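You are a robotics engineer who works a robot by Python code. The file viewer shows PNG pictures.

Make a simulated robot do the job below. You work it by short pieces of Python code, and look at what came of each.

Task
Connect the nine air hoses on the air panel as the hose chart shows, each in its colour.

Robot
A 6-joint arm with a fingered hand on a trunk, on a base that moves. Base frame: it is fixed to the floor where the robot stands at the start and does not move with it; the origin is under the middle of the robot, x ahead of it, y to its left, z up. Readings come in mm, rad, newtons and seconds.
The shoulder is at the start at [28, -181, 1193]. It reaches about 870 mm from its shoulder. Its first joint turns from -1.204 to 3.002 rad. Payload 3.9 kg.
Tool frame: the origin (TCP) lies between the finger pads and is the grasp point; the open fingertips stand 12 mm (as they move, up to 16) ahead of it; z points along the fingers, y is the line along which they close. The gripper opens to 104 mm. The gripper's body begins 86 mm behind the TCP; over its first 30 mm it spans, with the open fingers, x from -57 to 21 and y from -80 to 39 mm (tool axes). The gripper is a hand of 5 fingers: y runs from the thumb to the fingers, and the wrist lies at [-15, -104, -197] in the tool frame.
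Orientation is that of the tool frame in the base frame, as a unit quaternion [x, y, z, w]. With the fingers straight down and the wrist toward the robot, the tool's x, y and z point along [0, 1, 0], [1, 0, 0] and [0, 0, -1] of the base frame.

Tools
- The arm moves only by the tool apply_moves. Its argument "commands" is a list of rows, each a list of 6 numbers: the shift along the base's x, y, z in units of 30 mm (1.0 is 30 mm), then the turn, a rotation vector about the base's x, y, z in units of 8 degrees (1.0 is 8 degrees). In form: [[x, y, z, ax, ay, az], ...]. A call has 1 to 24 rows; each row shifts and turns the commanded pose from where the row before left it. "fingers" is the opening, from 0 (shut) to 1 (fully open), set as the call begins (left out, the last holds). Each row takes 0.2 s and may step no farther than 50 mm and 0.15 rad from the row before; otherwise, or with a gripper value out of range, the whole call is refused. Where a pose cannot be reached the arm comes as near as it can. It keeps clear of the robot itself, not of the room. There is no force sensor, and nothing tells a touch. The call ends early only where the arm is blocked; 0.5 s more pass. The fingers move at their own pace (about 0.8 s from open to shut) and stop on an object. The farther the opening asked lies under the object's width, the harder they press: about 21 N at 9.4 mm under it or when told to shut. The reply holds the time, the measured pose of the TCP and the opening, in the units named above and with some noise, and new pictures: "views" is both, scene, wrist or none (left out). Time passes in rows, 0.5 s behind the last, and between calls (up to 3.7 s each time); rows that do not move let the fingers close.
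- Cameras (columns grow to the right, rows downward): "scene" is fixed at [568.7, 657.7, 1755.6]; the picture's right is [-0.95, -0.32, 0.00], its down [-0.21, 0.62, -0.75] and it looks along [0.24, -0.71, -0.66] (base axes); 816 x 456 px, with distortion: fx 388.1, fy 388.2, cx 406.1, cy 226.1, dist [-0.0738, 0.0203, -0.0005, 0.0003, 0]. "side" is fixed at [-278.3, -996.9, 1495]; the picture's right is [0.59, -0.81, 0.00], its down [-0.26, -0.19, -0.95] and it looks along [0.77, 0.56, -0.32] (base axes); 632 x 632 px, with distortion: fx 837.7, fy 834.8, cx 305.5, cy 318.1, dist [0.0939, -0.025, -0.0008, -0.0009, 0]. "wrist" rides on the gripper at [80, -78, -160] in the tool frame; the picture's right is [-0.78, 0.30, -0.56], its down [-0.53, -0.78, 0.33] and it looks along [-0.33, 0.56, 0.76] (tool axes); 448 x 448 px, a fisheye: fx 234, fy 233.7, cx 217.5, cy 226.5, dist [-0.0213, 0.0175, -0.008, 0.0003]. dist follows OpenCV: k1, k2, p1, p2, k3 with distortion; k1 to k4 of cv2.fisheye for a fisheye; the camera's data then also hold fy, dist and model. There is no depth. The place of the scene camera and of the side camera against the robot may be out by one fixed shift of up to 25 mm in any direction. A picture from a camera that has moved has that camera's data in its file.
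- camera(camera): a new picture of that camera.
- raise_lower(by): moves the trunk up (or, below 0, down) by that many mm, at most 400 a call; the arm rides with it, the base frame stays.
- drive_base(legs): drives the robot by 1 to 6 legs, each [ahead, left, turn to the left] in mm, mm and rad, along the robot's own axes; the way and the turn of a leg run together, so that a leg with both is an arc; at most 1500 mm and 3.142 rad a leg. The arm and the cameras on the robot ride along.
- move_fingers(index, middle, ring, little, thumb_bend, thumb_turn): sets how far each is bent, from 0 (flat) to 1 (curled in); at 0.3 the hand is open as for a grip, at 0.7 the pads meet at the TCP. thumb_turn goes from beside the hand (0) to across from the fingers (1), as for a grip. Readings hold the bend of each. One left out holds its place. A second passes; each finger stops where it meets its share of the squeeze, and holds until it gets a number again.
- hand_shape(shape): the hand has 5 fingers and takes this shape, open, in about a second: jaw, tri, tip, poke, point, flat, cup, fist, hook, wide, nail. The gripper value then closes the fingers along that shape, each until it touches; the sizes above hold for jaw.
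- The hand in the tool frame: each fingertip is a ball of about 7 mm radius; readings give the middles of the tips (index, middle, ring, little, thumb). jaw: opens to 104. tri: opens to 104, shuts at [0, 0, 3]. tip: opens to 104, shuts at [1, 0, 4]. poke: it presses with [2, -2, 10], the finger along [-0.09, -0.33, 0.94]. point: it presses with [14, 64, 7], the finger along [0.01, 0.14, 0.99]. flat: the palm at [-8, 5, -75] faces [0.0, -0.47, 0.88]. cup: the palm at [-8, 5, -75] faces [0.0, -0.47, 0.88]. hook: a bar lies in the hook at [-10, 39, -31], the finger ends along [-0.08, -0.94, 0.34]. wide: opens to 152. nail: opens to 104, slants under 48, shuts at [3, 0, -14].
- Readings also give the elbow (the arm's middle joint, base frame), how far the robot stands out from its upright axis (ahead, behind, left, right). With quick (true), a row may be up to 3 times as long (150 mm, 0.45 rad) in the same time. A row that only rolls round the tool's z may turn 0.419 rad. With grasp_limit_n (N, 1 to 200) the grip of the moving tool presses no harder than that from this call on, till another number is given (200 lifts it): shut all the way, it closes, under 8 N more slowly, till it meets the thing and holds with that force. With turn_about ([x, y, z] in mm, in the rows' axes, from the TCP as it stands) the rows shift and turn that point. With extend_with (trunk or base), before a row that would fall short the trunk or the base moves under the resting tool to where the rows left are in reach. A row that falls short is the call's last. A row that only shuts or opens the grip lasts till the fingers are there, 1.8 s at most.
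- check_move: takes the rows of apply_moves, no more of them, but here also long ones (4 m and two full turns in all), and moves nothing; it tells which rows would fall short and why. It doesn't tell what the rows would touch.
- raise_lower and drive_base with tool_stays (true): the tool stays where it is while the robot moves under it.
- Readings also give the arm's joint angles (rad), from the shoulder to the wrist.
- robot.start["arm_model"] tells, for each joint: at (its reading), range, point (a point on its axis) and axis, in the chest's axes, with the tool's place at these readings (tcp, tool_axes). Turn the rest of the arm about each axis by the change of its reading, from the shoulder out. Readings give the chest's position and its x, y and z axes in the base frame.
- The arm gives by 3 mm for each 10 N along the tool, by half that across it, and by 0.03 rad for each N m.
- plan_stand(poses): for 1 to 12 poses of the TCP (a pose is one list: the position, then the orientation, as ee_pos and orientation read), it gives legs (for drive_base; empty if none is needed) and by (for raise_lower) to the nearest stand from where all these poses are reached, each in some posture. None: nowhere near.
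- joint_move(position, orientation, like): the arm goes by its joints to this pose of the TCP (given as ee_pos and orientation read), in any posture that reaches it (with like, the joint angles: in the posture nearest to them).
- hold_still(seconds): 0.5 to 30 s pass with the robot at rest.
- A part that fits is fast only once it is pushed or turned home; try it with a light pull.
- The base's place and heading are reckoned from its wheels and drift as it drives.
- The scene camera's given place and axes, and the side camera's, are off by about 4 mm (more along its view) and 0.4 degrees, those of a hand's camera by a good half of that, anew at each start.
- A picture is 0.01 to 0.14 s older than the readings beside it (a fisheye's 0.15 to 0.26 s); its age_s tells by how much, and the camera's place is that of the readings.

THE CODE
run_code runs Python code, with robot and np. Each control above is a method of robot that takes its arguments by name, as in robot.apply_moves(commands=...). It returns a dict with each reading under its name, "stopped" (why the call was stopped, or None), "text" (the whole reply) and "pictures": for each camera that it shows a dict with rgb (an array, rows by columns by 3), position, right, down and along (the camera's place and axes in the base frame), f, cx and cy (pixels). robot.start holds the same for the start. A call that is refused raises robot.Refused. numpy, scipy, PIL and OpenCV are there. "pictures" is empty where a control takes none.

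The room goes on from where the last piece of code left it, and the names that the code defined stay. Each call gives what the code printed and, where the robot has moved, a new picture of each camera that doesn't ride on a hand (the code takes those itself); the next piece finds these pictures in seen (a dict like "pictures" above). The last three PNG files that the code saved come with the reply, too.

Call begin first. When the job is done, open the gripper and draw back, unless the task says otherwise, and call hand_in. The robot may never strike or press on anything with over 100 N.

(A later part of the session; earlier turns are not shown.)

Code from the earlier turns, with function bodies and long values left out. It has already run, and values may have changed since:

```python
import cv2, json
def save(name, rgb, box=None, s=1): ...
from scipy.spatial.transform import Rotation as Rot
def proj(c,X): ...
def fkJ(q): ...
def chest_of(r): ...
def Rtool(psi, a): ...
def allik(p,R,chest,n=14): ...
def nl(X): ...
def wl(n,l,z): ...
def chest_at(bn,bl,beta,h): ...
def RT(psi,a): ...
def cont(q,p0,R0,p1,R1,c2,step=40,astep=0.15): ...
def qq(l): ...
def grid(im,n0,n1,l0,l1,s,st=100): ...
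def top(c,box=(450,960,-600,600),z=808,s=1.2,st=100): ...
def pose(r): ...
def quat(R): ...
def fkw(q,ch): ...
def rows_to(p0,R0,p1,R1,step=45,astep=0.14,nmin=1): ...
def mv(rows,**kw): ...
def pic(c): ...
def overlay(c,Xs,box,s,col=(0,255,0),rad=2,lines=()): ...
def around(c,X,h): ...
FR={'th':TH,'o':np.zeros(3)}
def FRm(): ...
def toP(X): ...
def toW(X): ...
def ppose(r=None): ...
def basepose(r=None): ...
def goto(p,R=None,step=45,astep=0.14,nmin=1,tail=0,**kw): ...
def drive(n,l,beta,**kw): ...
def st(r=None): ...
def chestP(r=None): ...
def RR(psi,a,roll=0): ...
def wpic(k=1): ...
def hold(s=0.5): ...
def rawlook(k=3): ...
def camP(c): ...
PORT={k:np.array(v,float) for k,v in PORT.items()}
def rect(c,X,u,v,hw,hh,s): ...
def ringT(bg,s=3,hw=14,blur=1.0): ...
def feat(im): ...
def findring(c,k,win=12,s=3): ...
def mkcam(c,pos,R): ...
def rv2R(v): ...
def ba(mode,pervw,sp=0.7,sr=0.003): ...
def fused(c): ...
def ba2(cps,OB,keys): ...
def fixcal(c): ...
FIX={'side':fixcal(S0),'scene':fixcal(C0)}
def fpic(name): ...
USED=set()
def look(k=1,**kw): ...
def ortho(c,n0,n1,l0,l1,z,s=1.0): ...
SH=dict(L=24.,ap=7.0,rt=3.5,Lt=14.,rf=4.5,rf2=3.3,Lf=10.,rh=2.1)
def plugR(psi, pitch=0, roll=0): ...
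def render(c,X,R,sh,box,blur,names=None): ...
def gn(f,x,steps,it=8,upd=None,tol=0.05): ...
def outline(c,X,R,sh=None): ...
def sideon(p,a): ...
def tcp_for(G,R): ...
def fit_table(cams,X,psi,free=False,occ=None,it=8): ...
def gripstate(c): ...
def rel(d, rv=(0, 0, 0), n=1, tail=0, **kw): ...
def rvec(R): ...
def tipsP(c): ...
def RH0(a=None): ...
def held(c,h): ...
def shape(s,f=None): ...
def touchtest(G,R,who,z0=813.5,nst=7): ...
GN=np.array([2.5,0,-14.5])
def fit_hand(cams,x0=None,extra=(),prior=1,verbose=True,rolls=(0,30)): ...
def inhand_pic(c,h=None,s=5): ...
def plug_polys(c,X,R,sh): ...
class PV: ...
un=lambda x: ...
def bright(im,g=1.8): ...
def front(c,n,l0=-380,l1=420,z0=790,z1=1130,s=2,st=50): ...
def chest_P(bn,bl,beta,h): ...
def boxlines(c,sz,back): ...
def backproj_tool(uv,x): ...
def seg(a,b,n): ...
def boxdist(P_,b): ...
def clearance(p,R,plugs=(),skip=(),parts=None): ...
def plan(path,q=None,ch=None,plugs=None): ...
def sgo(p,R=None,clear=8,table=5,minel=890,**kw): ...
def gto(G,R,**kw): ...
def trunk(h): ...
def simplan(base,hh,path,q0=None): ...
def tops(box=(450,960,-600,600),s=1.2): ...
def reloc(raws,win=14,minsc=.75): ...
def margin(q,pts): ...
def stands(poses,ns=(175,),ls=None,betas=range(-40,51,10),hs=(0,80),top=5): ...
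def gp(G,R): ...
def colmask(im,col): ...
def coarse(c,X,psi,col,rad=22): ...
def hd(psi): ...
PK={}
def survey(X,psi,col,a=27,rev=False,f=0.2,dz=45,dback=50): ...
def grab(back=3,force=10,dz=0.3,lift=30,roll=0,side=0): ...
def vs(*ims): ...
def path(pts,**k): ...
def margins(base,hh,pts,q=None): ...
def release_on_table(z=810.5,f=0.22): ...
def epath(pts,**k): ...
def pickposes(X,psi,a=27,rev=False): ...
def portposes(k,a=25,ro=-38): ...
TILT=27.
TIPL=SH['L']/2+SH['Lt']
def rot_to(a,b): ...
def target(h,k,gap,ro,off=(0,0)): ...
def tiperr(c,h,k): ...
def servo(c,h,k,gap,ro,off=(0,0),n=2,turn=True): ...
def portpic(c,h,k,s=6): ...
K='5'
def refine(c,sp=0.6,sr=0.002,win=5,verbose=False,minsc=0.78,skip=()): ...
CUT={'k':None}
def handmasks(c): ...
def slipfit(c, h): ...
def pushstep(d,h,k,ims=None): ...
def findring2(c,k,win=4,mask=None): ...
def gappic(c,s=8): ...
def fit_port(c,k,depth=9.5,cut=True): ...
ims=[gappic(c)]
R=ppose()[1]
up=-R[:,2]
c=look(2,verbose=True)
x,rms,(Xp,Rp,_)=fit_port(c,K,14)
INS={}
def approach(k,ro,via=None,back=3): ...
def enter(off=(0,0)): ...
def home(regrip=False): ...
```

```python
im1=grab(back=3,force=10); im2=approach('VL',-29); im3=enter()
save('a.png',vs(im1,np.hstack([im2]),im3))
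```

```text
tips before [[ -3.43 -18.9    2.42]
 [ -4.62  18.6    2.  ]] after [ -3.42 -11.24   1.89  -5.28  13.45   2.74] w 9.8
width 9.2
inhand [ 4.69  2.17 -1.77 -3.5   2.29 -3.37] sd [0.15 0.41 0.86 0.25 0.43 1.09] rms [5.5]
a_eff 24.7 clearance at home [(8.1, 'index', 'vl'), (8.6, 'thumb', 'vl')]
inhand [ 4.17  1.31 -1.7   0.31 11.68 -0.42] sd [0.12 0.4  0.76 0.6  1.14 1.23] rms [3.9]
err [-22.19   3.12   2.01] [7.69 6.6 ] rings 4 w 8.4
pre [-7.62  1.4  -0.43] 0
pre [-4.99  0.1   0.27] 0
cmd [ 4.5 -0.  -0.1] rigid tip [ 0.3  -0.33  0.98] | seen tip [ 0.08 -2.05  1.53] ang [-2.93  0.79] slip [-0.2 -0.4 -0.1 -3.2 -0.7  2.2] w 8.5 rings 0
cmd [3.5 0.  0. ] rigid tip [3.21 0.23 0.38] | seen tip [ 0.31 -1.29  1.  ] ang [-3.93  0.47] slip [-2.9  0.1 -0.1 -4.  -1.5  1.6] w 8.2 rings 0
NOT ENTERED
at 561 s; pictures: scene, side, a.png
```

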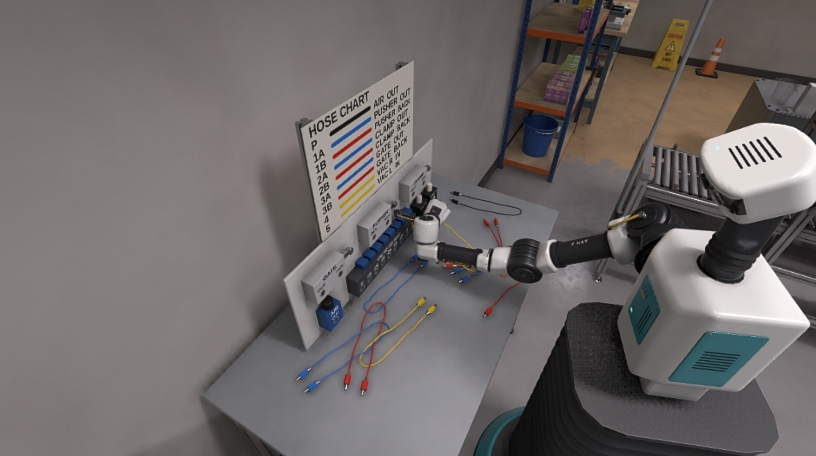

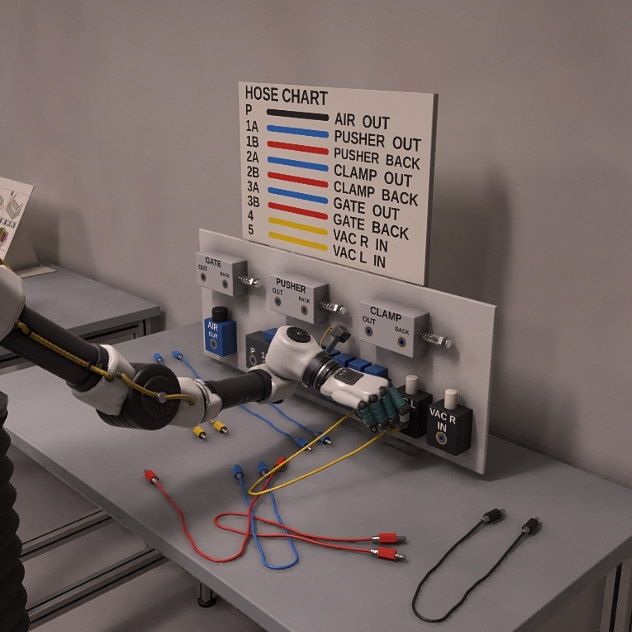

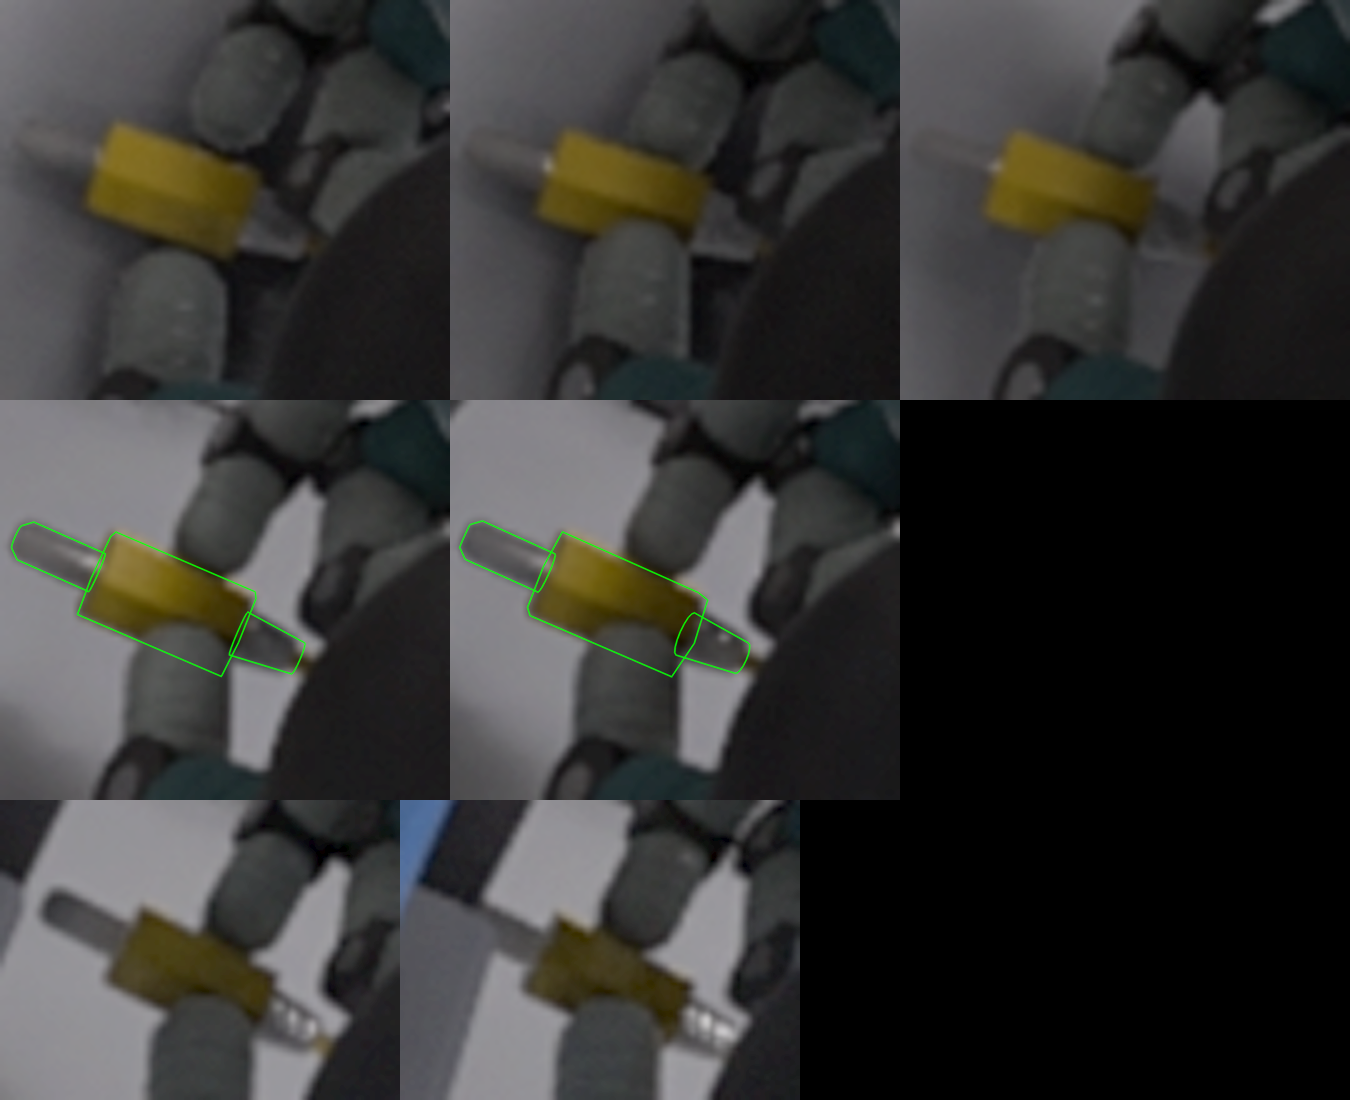

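```python
print('clearance now',clearance(*ppose(),USED)[:3])
rel([-25,0,0],n=4)
def fit_multi(c,x0,prior=.3,verbose=True,dp=(-6,0,6,12)):
    outs=[]
    for d in dp:
        x=np.array(x0,float); x[4]+=d; x[3]+=.42*d; outs.append(fit_hand([c],x,prior=prior,verbose=False))
    outs.sort(key=lambda o:o['rms'])
    if verbose:
        for o in outs: print('  ',o['x'].round(1),o['rms'],'tip',(o['X']+TIPL*o['R'][:,0]).round(1))
    return outs[0]
K='VL'; RO=-29; R=RR(0,27,RO); gto(PORT[K]+[-52,0,-3],R,clear=3,step=10,astep=.05); c=look(3,verbose=True); print(c['width'])
h=fit_multi(c,[2,1,-2,-3,5,0]); print(tiperr(c,h,K)); sd=fpic('side'); Xh,Rh=held(c,h)
save('a.png',np.hstack([bright(inhand_pic(c,h,7),1.5),bright(inhand_pic(c,None,7),1.5),bright(overlay(sd,[],around(sd,Xh,28),10,lines=outline(sd,Xh,Rh)),1.4)]))
```

```text
clearance now [(12.2, 'cam', 'rodp'), (12.9, 'cam', 'plate'), (16.9, 'thumb', 'plug5')]
rings [('CB', 0.83), ('VL', 0.81), ('VR', 0.73), ('4', 0.83)] shift [-0.12 -1.32  0.19] [ 0.23  0.06 -0.04] max res 2.6
8.1
   [ 2.2  1.3 -2.5 -5.2 13.7  1.5] 4.2 tip [29.  -1.3 -5.4]
   [ 2.3  1.1 -2.8 -5.3 13.8  1.5] 4.2 tip [28.9 -1.1 -5.1]
   [ 2.3  1.  -3.  -5.1 13.9  1. ] 4.2 tip [28.9 -1.  -5. ]
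   [ 2.2  1.4 -2.3 -9.1  5.5  2.3] 4.5 tip [27.8  0.4 -2.1]
(array([-22.85,   1.1 ,   1.18]), array([ 2.05, 14.4 ]))
at 565 s; pictures: scene, side, a.png
```

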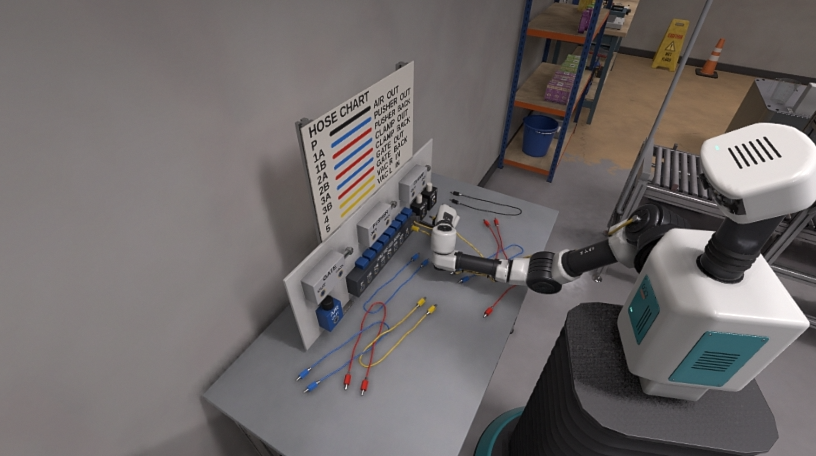

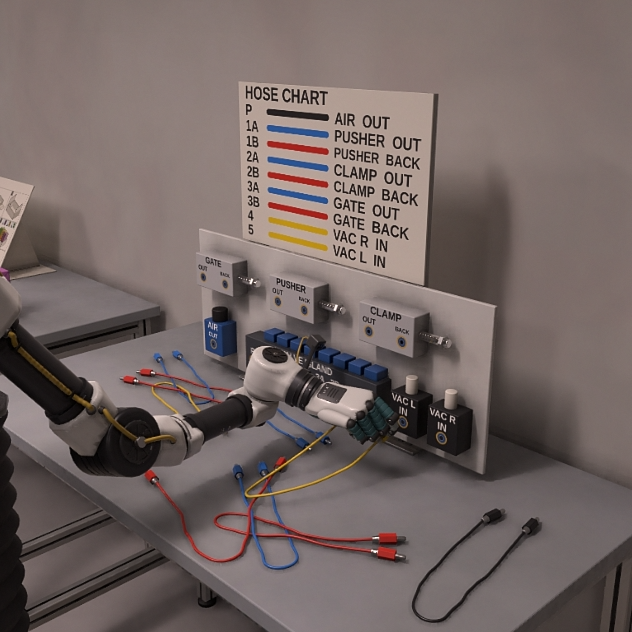

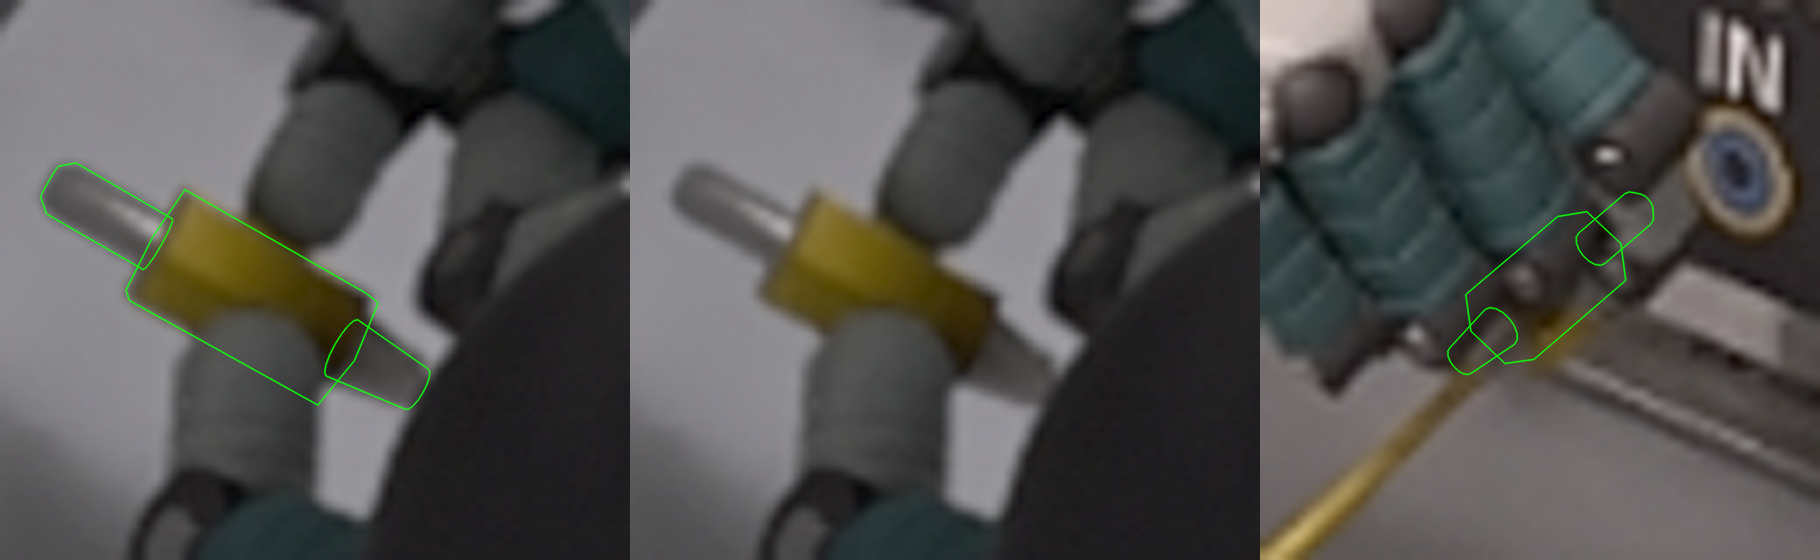

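```python
for ps,ro in [(0,-60),(0,-70),(-20,-50),(-15,-60)]: print(ps,ro,plan([gp([810,-230,930],RR(ps,27,ro))]))
R=RR(-12,27,-58); gto([810,-230,930],R,step=12,astep=.06); c=look(3,verbose=True); sd=fpic('side'); print(c['width'])
h=fit_multi(c,h['x'],dp=(-6,0,6)); Xh,Rh=held(c,h)
save('a.png',np.hstack([bright(inhand_pic(c,h,7),1.5),bright(overlay(sd,[],around(sd,Xh,28),10),1.4),bright(overlay(sd,[],around(sd,Xh,28),10,lines=outline(sd,Xh,Rh)),1.4)]))
```

```text
0 -60 {'q': array([ 0.37,  0.35,  0.  ,  1.07, -1.43, -1.38,  1.99]), 'elbow': 917, 'clear': (32.1, 'thumb', 'fer5'), 'table': 55.4, 'q2': 0.31}
0 -70 {'q': array([ 0.37,  0.36,  0.  ,  0.95, -1.61, -1.4 ,  2.07]), 'elbow': 885, 'clear': (30.5, 'thumb', 'fer5'), 'table': 29.9, 'q2': 0.31}
-20 -50 {'q': array([ 0.64,  0.29,  0.  ,  0.77, -1.32, -1.67,  2.04]), 'elbow': 948, 'clear': (26.8, 'cam', 'sol'), 'table': 56.5, 'q2': 0.29}
-15 -60 {'q': array([ 0.58,  0.3 ,  0.  ,  0.77, -1.47, -1.6 ,  2.04]), 'elbow': 917, 'clear': (22.9, 'cam', 'valve'), 'table': 55.5, 'q2': 0.29}
rings [('CO', 0.84), ('CB', 0.83), ('VL', 0.83), ('VR', 0.74)] shift [ 0.31 -0.06  0.17] [ 0.01  0.12 -0.15] max res 1.6
8.1
   [ 3.   1.3 -1.7 -3.4 20.7 -0.3] 6.8 tip [30.6 -2.1 -8.8]
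   [ 3.   1.1 -2.1 -2.9 21.6 -0.3] 6.8 tip [30.6 -2.1 -8.8]
   [ 3.   1.2 -2.  -2.6 21.6 -0.7] 6.9 tip [30.6 -2.3 -8.9]
at 569 s; pictures: scene, side, a.png
```

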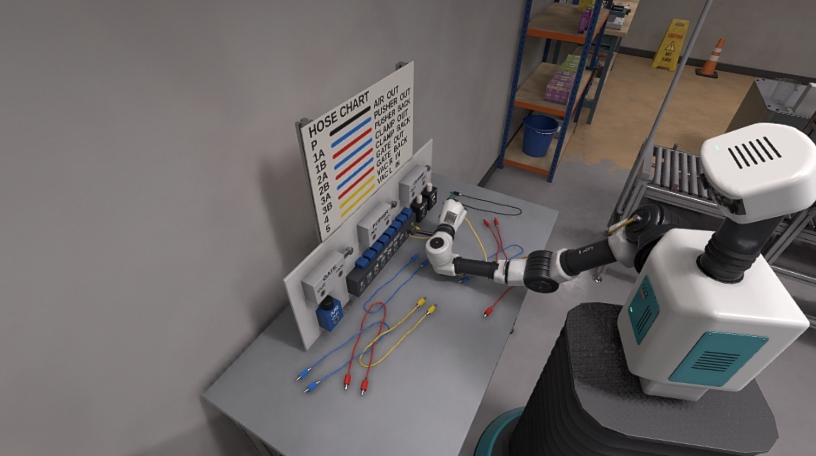

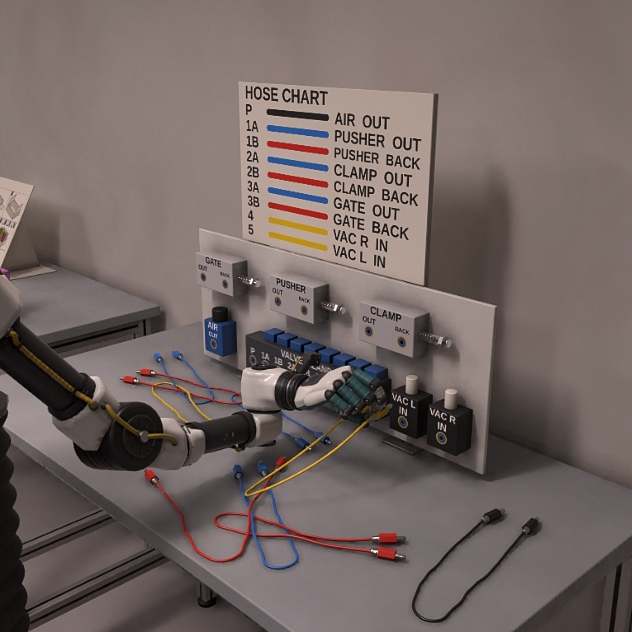

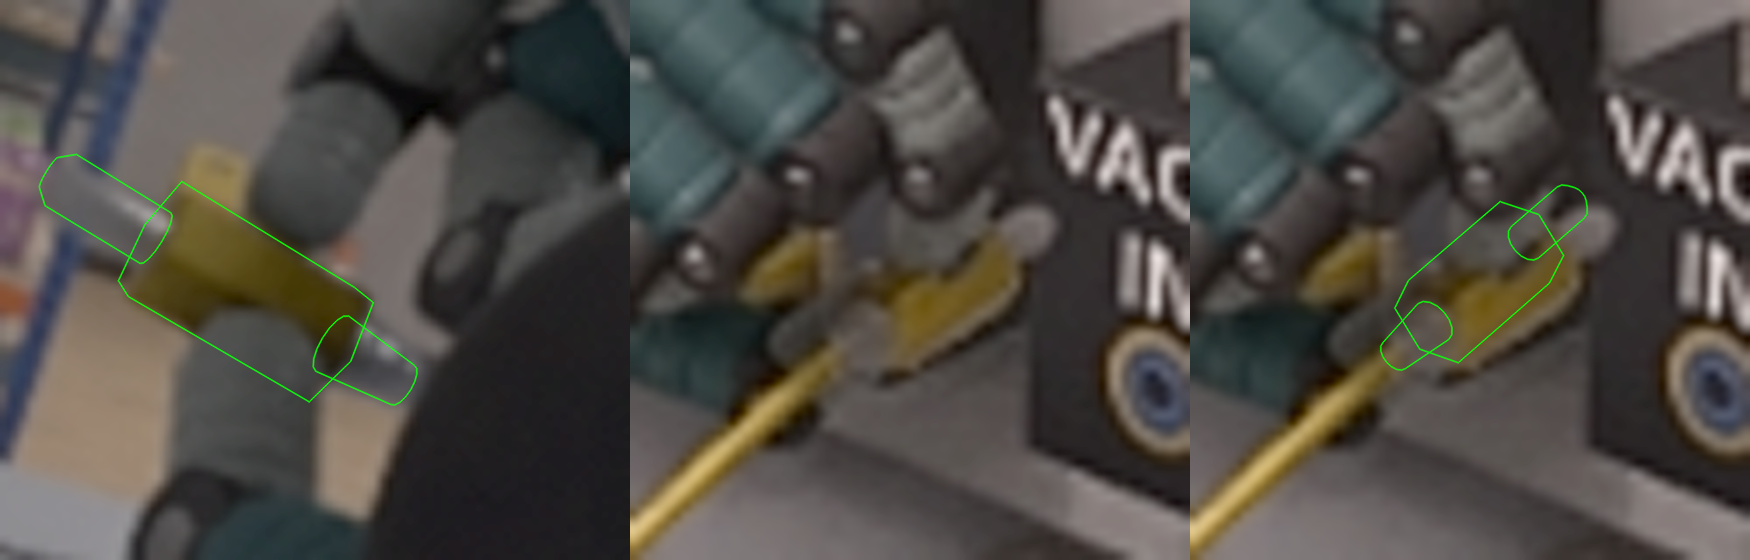

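```python
def spic(k=3):
    ims=[]
    for i in range(k):
        if i: hold(0.5)
        ims.append(pic('side')['rgb'].astype(float))
    d=dict(FIX['side']); d['rgb']=np.mean(ims,0).round().astype(np.uint8); return d
def raypic(c,h,sd,hh=15,s=24):
    X,R=held(c,h); T=X+(TIPL-3.2)*R[:,0]; d=T-c['position']; d/=np.linalg.norm(d); box=around(sd,T,hh)
    raw=bright(overlay(sd,[],box,s),1.5); im=raw.copy(); f=lambda P_:((proj(sd,P_)-box[:2]+.5)*s-.5)
    for t in range(-6,11,2):
        u=f(T+t*d)[0]; cv2.circle(im,tuple(u.round().astype(int).tolist()),2,(0,255,0) if t else (255,0,0),-1)
        if t%4==0: cv2.putText(im,str(t),(int(u[0])+5,int(u[1])-4),0,.45,(0,255,0),1,cv2.LINE_AA)
    for L in outline(sd,X,R): cv2.polylines(raw,[(f(L)*16).astype(np.int32)],False,(0,255,0),1,cv2.LINE_AA,4)
    return np.hstack([im,raw,bright(overlay(c,[],(175,220,265,310),hh*2*s/90,lines=outline(c,X,R)),1.5)])
RO=-43; R=RR(0,27,RO)
gto(PORT[K]+[-70,0,12],R,step=12,astep=.06); gto(PORT[K]+[-43,0,0],R,step=10,clear=3); c=look(3,verbose=True); sd=spic(); print(c['width'],clearance(*ppose(),USED)[:3])
h=fit_hand([c],[2.5,0,-5.5,-5,12,0],prior=.05); print(tiperr(c,h,K))
save('a.png',raypic(c,h,sd,13,24))
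```

```text
rings [('CB', 0.84), ('VL', 0.77), ('VR', 0.75), ('4', 0.8)] shift [-0.36 -0.99  0.27] [-0.04  0.04 -0.14] max res 1.0
8.1 [(17.9, 'thumb', 'fer5'), (31.9, 'cam', 'valve'), (32.8, 'thumb', 'plug5')]
inhand [ 2.56  0.15 -4.5  -4.05 15.07 -0.81] sd [0.12 0.34 0.64 0.7  1.29 1.24] rms [4.4]
(array([-15.19,  -0.07,   1.13]), array([ 7.35, 13.89]))
at 574 s; pictures: scene, side, a.png
```

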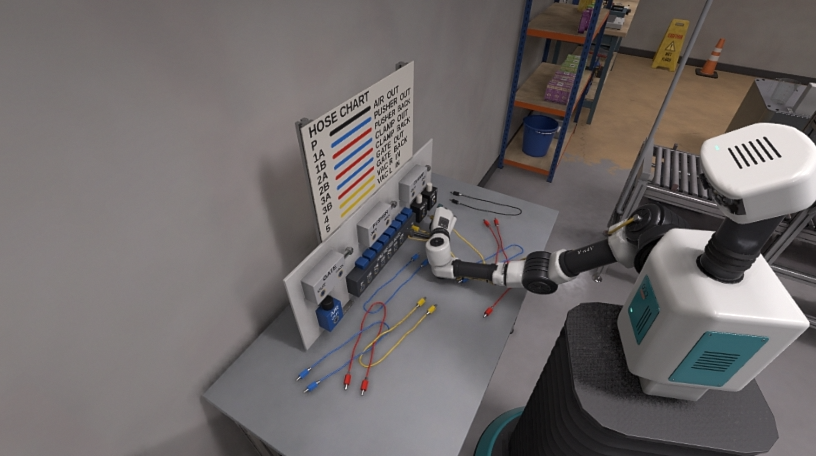

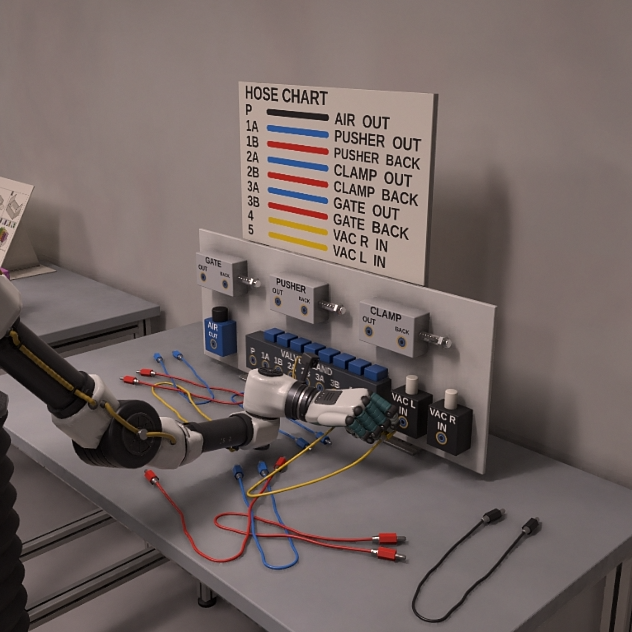

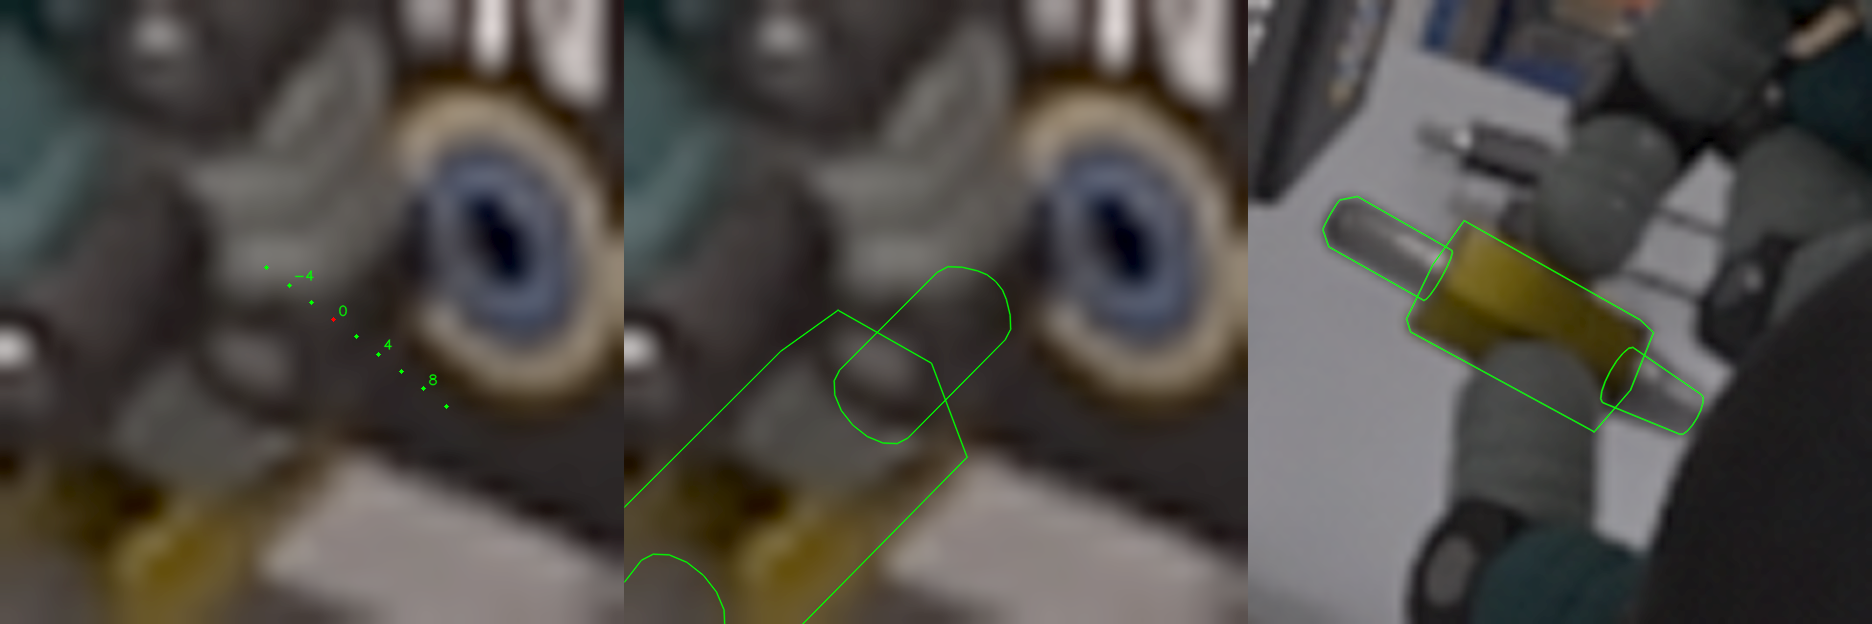

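```python
BIAS={'p':np.zeros(3),'R':np.eye(3)}
def nudge_frame(c):
    # take the ring correction at the grip point into the frame (n,l only)
    if len(c['ob'])>=3:
        d=c['tp']-c['rp']; d[2]=0; FR['o']=FR['o']-FRm()@d*.7
def fit_hand2(c,x0,ysd=.45,ysig=None,zprior=None):
    G=INS.get('G'); H0=RH0(); x=np.array(x0,float)
    un=lambda x:(c['tp']+c['tR']@(G+H0@x[:3]),c['tR']@H0@plugR(*x[3:]),SH)
    for blur,pad in ((1.3,5),(.7,3)):
        p=PV(c,*un(x),*handmasks(c),blur=blur,pad=pad)
        pr=lambda x:np.r_[x[1]/ysd*2.5,0 if zprior is None else (x[2]-zprior[0])/zprior[1]*2.5,0 if ysig is None else (x[3]-ysig[0])/ysig[1]*2.5]
        x,sd=gn(lambda x:np.r_[p.res(*un(x))/2,pr(x)],x,np.array([.2,.2,.3,.7,1,3])*(1.5 if blur>1 else 1),it=12,upd=lambda x:p.res(*un(x),upd=True))
    return dict(x=x,X=G+H0@x[:3],R=H0@plugR(*x[3:]),rms=round(float(p.rms),2))
def fit_best(c,x0,dp=(-6,0,6),**k):
    outs=[]
    for d in dp:
        x=np.array(x0,float); x[4]+=d; x[3]+=.42*d; outs.append(fit_hand2(c,x,**k))
    outs.sort(key=lambda o:o['rms']); tips=np.array([o['X']+TIPL*o['R'][:,0] for o in outs])
    print('fit',outs[0]['x'].round(1),[o['rms'] for o in outs],'tip spread',np.linalg.norm(tips-tips[0],axis=1).round(1)); return outs[0]
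INS['G']=(c['tips'][0]+c['tips'][4])/2
nudge_frame(c)
h=fit_best(c,h['x'])
def handR(h,ro,keep=0.):
    # hand at its nominal tilt, with the plug's yaw in the hand taken out; keep = share of the pitch also taken out
    return RR(0,TILT,ro)@RH0()@plugR(h['x'][3],h['x'][4]*keep,0).T@RH0().T
def aim(c,h,k,gap,R=None,off=(0,0),n=2):
    R=c['tR'] if R is None else R
    p=PORT[k]+[-gap,off[0],off[1]]-R@(h['X']+TIPL*h['R'][:,0]); return rel(p-c['tp'],rvec(R@c['tR'].T),n=n)
R=handR(h,RO,.25); print(R@h['R'][:,0])
aim(c,h,K,10,R); c=look(2); h=fit_best(c,h['x']); print(tiperr(c,h,K),len(c['ob'])); nudge_frame(c)
aim(c,h,K,4); c=look(2); h=fit_best(c,h['x'],dp=(0,)); print(tiperr(c,h,K),len(c['ob']))
save('a.png',raypic(c,h,spic(2),13,24)); print(clearance(*ppose(),USED)[:3])
```

```text
fit [ 2.6 -0.1 -4.9 -4.  14.9 -1.3] [4.33, 4.34, 4.42] tip spread [0.  0.3 0.4]
[0.98 0.13 0.14]
fit [ 2.7 -0.  -4.3 -3.7 14.6 -1.9] [3.59, 3.67, 3.73] tip spread [0.  0.1 1.2]
(array([-9.56,  1.08,  1.25]), array([7.68, 7.78])) 2
fit [ 2.4  0.  -5.4 -2.8 12.7 -8.3] [6.02] tip spread [0.]
(array([-4.33, -1.24, -1.88]), array([6.96, 5.85])) 2
[(11.7, 'thumb', 'fer5'), (16.6, 'cam', 'sol'), (17.7, 'cam', 'valve')]
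at 578 s; pictures: scene, side, a.png
```

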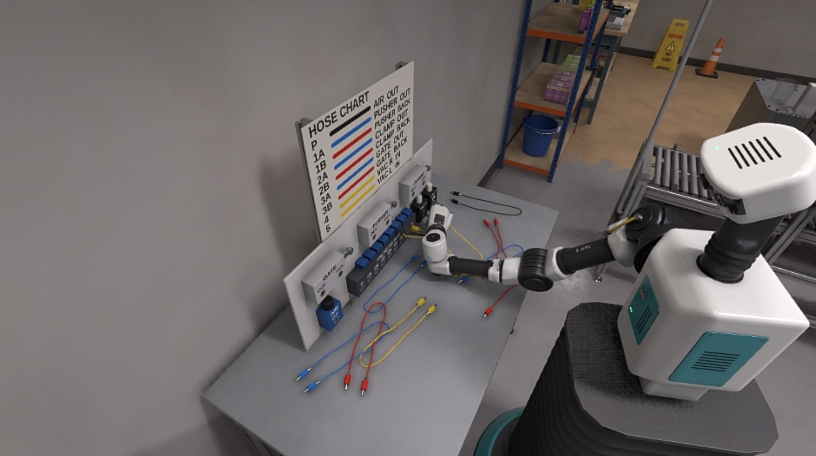

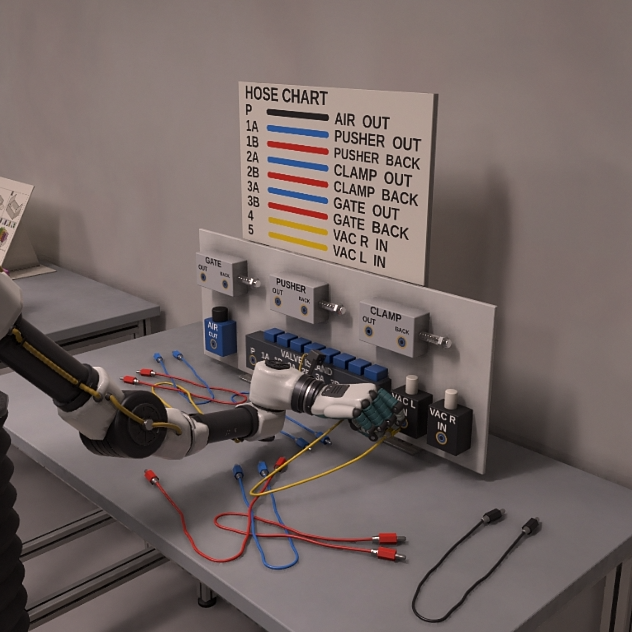

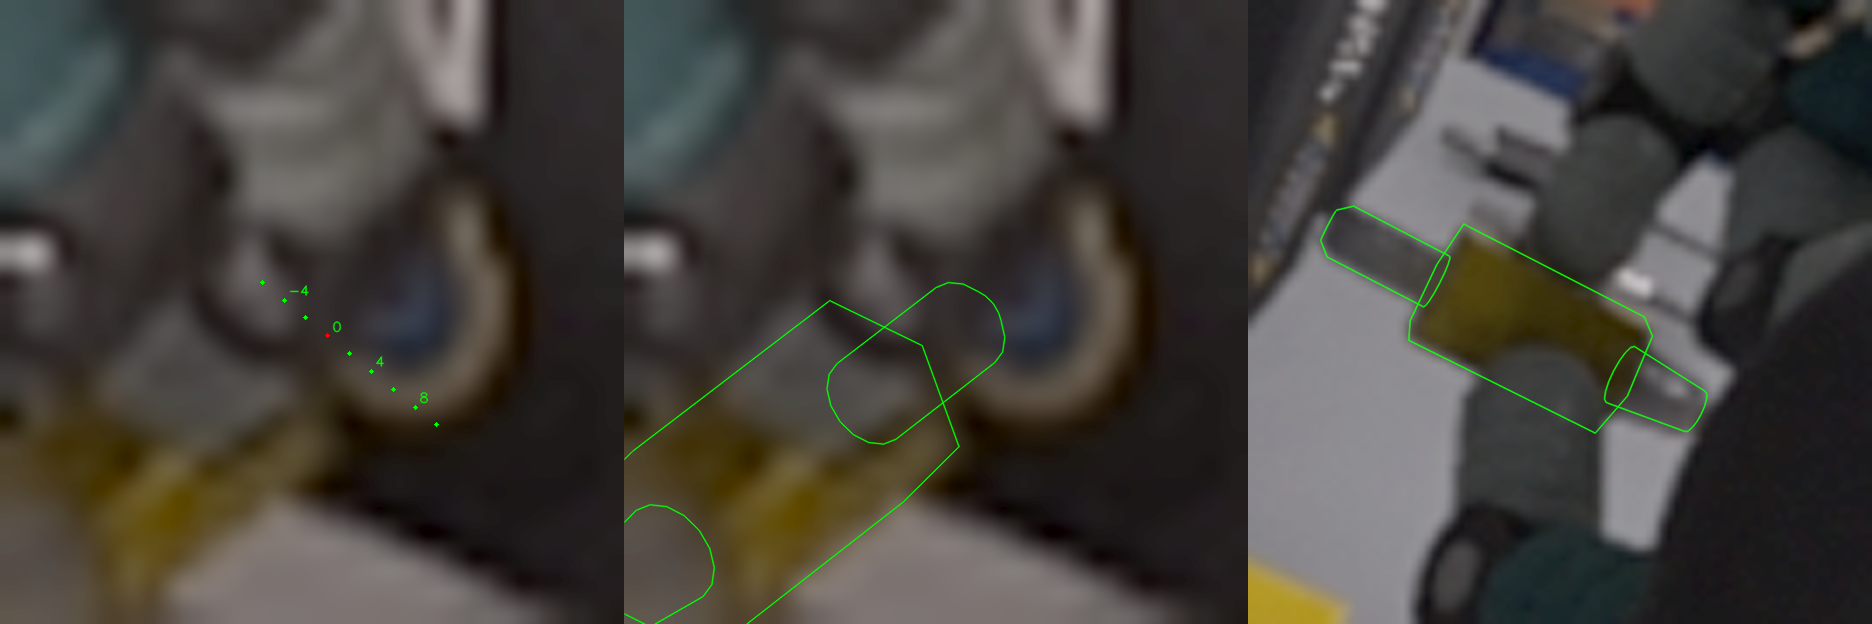

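```python
ims=[]; h.pop('xs',None)
c,hs=pushstep([3.5,1.0,1.6],h,K,ims)
c,hs=pushstep([2,0,0],h,K,ims)
c,hs=pushstep([2,0,0],h,K,ims)
save('a.png',np.hstack(ims+[gappic(c,6)]))
```

```text
cmd [3.5 1.  1.6] rigid tip [-0.94 -0.25 -0.1 ] | seen tip [-0.93 -0.42  0.31] ang [7.15 6.43] slip [ 0.  -0.3 -0.1 -0.2  0.6  2.4] w 8.1 rings 2
cmd [2 0 0] rigid tip [ 1.24 -0.79 -1.12] | seen tip [ 1.27 -0.31 -0.79] ang [8.45 5.52] slip [ 0.1 -0.5  0.2  1.3  0.8 -2.9] w 8.1 rings 2
cmd [2 0 0] rigid tip [ 3.2 -0.7 -0.1] | seen tip [ 2.24 -0.56 -0.36] ang [7.8  4.35] slip [-1.  -0.4  0.   1.7 -0.4  0.2] w 7.8 rings 2
at 582 s; pictures: scene, side, a.png
```

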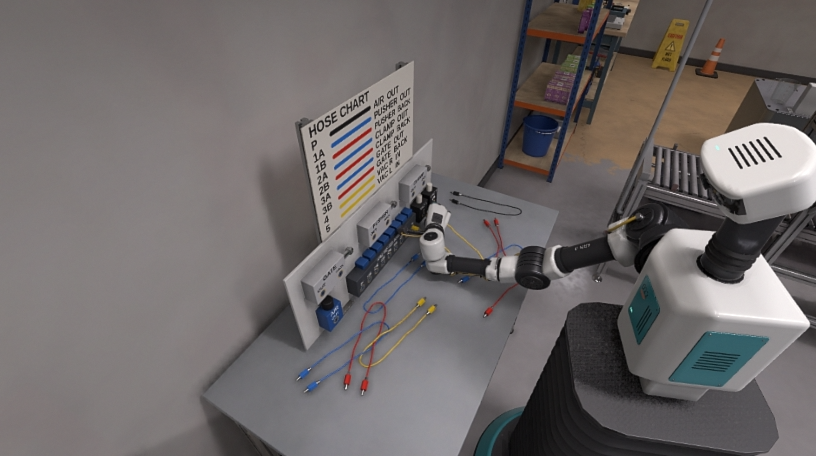

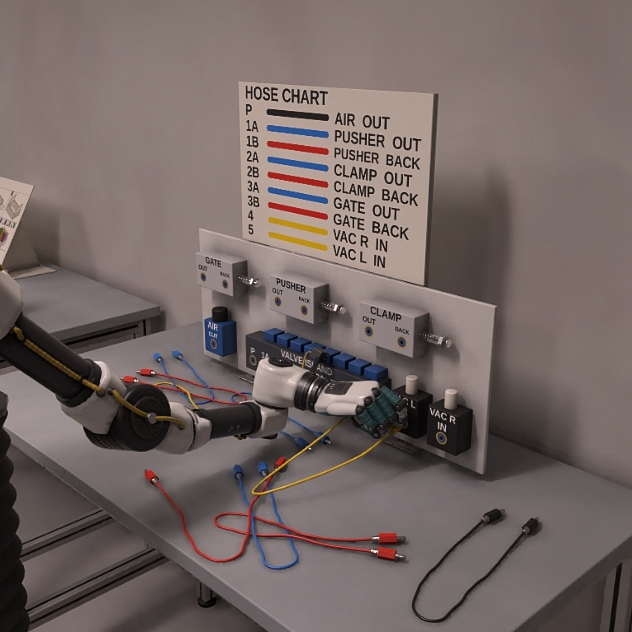

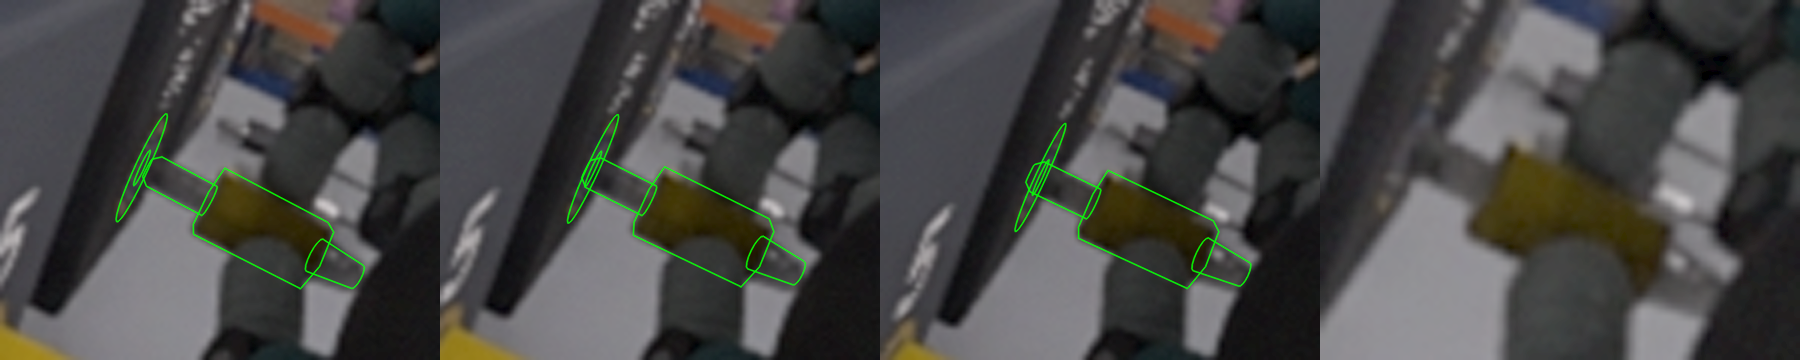

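```python
ims=[]; Xc=held(c,hs)[0]-PORT[K]; print(Xc)
c,hs=pushstep([0.5,-Xc[1]*.9,-Xc[2]*.9],h,K,ims)
c,hs=pushstep([2.5,0,0],h,K,ims); print(held(c,hs)[0]-PORT[K])
c,hs=pushstep([2.5,0,0],h,K,ims); print(clearance(*ppose(),USED)[:3])
save('a.png',np.hstack(ims+[gappic(c,6)]))
```

```text
[-23.15  -4.04  -2.31]
cmd [0.5 3.6 2.1] rigid tip [3.67 2.62 2.04] | seen tip [ 3.19 -0.23  0.25] ang [2.14 1.12] slip [-0.8 -0.7 -0.3 -0.3 -6.6  6.2] w 7.6 rings 1
cmd [2.5 0.  0. ] rigid tip [4.48 2.37 1.31] | seen tip [ 3.83 -0.37 -0.39] ang [1.82 0.89] slip [-1.  -0.6 -0.1 -0.4 -6.9  6.4] w 7.6 rings 1
[-21.86  -1.19  -0.79]
cmd [2.5 0.  0. ] rigid tip [7.52 2.7  1.93] | seen tip [ 6.77 -0.54  0.52] ang [0.77 1.82] slip [-1.1 -0.6 -0.1 -1.7 -7.2  5.5] w 8.3 rings 1
[(5.5, 'thumb', 'fer5'), (9.1, 'cam', 'sol'), (9.6, 'cam', 'valve')]
at 586 s; pictures: scene, side, a.png
```

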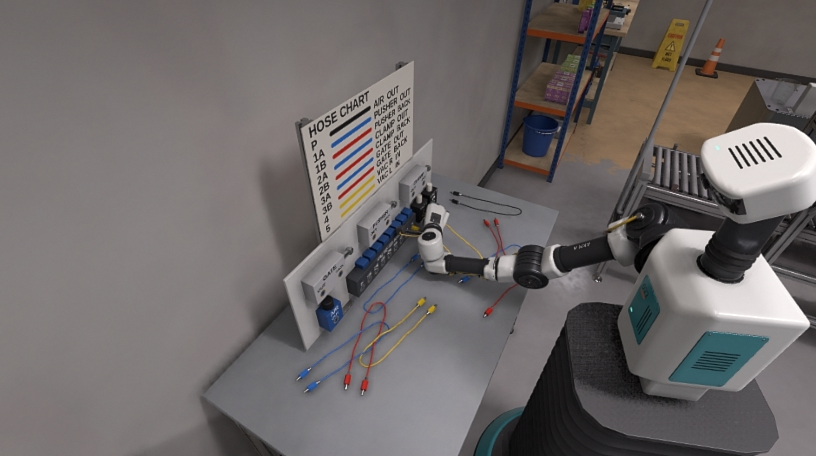

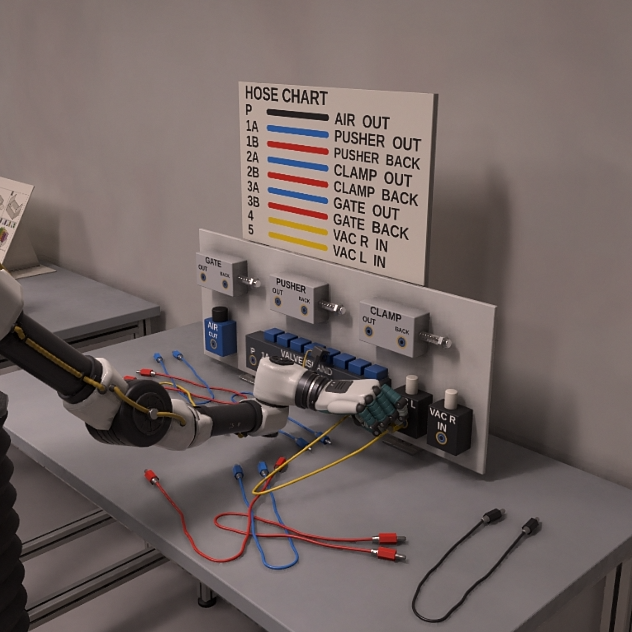

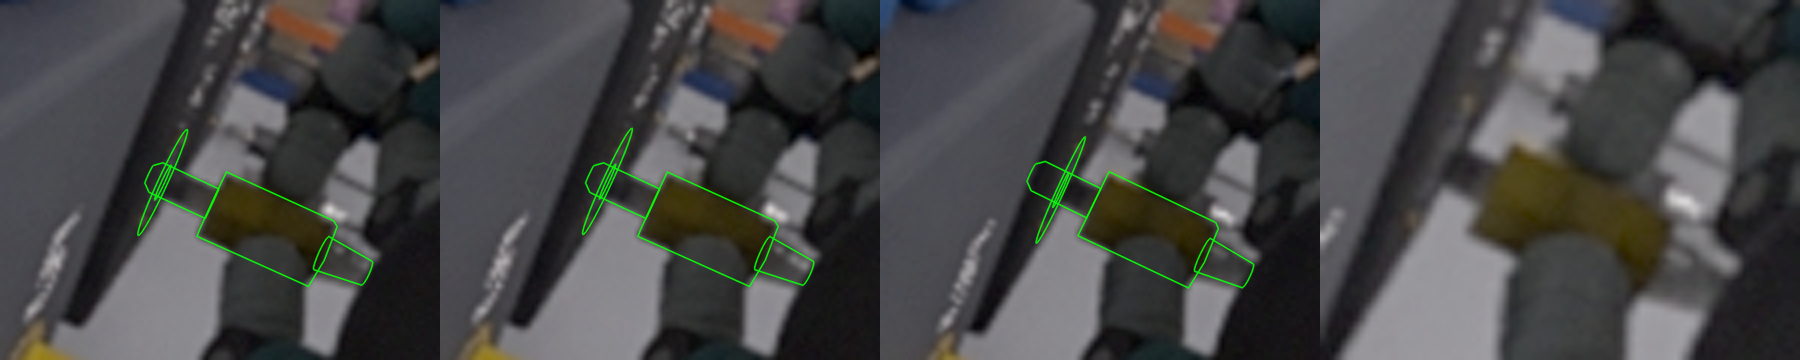

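```python
def turn_about(P_,Rn,n=4):
    c=look(1); dR=Rn@c['tR'].T; v=rvec(dR); n=max(n,int(np.ceil(np.linalg.norm(v)/.05)))
    return mv([np.r_[0,0,0,np.degrees(FRm()@v/n)/8].tolist()]*n,turn_about=(FRm()@(P_-c['tp'])).tolist())
Xc=held(c,hs)[0]; Rn=handR(hs,-32); print(clearance(Xc+[7,0,0]-Rn@hs['X'],Rn,USED)[:3])
turn_about(Xc,Rn); c=look(1); x,rms,(Xp,Rp,_)=fit_port(c,K,6.8); print(x,gripstate(c)-Xp,c['width'])
INS.update(k=K,d=x[0]); INS['in']=x[0]>4
save('a.png',home())
```

```text
[(5.0, 'index', 'vl'), (6.0, 'thumb', 'vl'), (15.6, 'thumb', 'plug5')]
[ 7.22 -0.19  0.1   1.05  0.9  18.7 ] [-0.97  1.47  4.43] 8.0
 depth 7.2 grip [-1.1  1.   3.9] lag 3.0 w 7.3
 depth 7.5 grip [-0.8  1.5  4.3] lag 4.6 w 7.3
 depth 7.7 grip [1.1 1.  4.2] lag 6.1 w 7.4
 depth 12.5 grip [ 3.4 -0.   3.4] lag 3.1 w 6.6
 after light pull 13.4
VL FINAL [13.52 -0.05  0.05  1.51  1.99] 3.7 rings 4
at 605 s; pictures: scene, side, a.png
```

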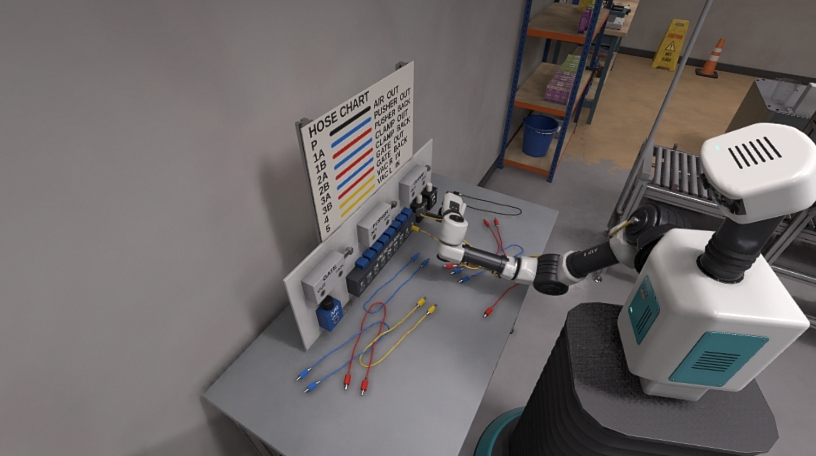

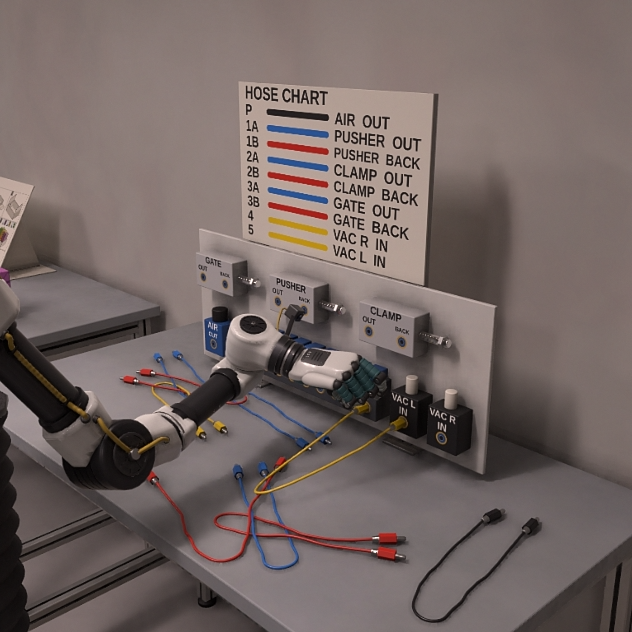

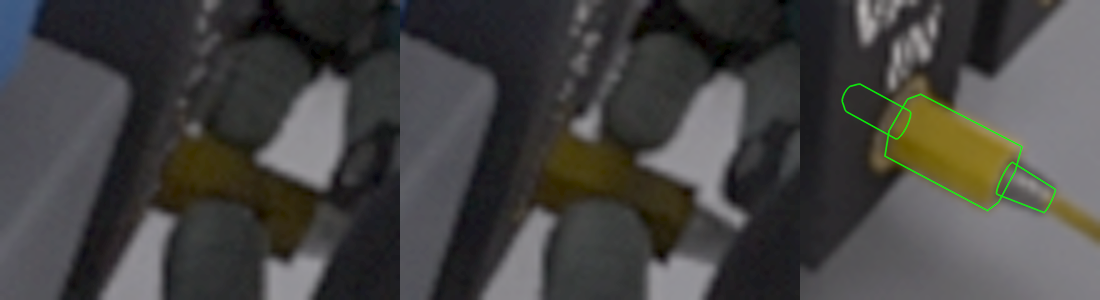

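```python
def tuck(z=980,back=560,dl=-230,R=None):
    bn,bl,b=basepose(); G=np.array([bn,bl,0])+Rot.from_euler('z',b,degrees=True).apply([back,dl,z]); return G,(RR(b+40,25) if R is None else R)
epath([([790,-170,960],RR(10,27,-10)),([720,-120,980],RR(70,10))])
drive(150,380,8); trunk(78); st(); reloc([rawlook(1)])
save('a.png',survey([710,95],-100,'yellow',a=0,rev=True))
save('b.png',top(PK['c'],(640,940,50,500),803,2,50))
```

```text
Traceback (most recent call last):
  File "code91", line 4, in <module>
    epath([([790,-170,960],RR(10,27,-10)),([720,-120,980],RR(70,10))])
    ~~~~~^^^^^^^^^^^^^^^^^^^^^^^^^^^^^^^^^^^^^^^^^^^^^^^^^^^^^^^^^^^^^
  File "code71", line 4, in epath
    if o is None: raise Exception('path unreachable: '+str([plan([gp(G,R) for G,R in pts[:i+1]]) is not None for i in range(len(pts))]))
                  ^^^^^^^^^^^^^^^^^^^^^^^^^^^^^^^^^^^^^^^^^^^^^^^^^^^^^^^^^^^^^^^^^^^^^^^^^^^^^^^^^^^^^^^^^^^^^^^^^^^^^^^^^^^^^^^^^^^^^^
Exception: path unreachable: [True, False]
at 605 s; pictures: none, as the robot has not moved
```

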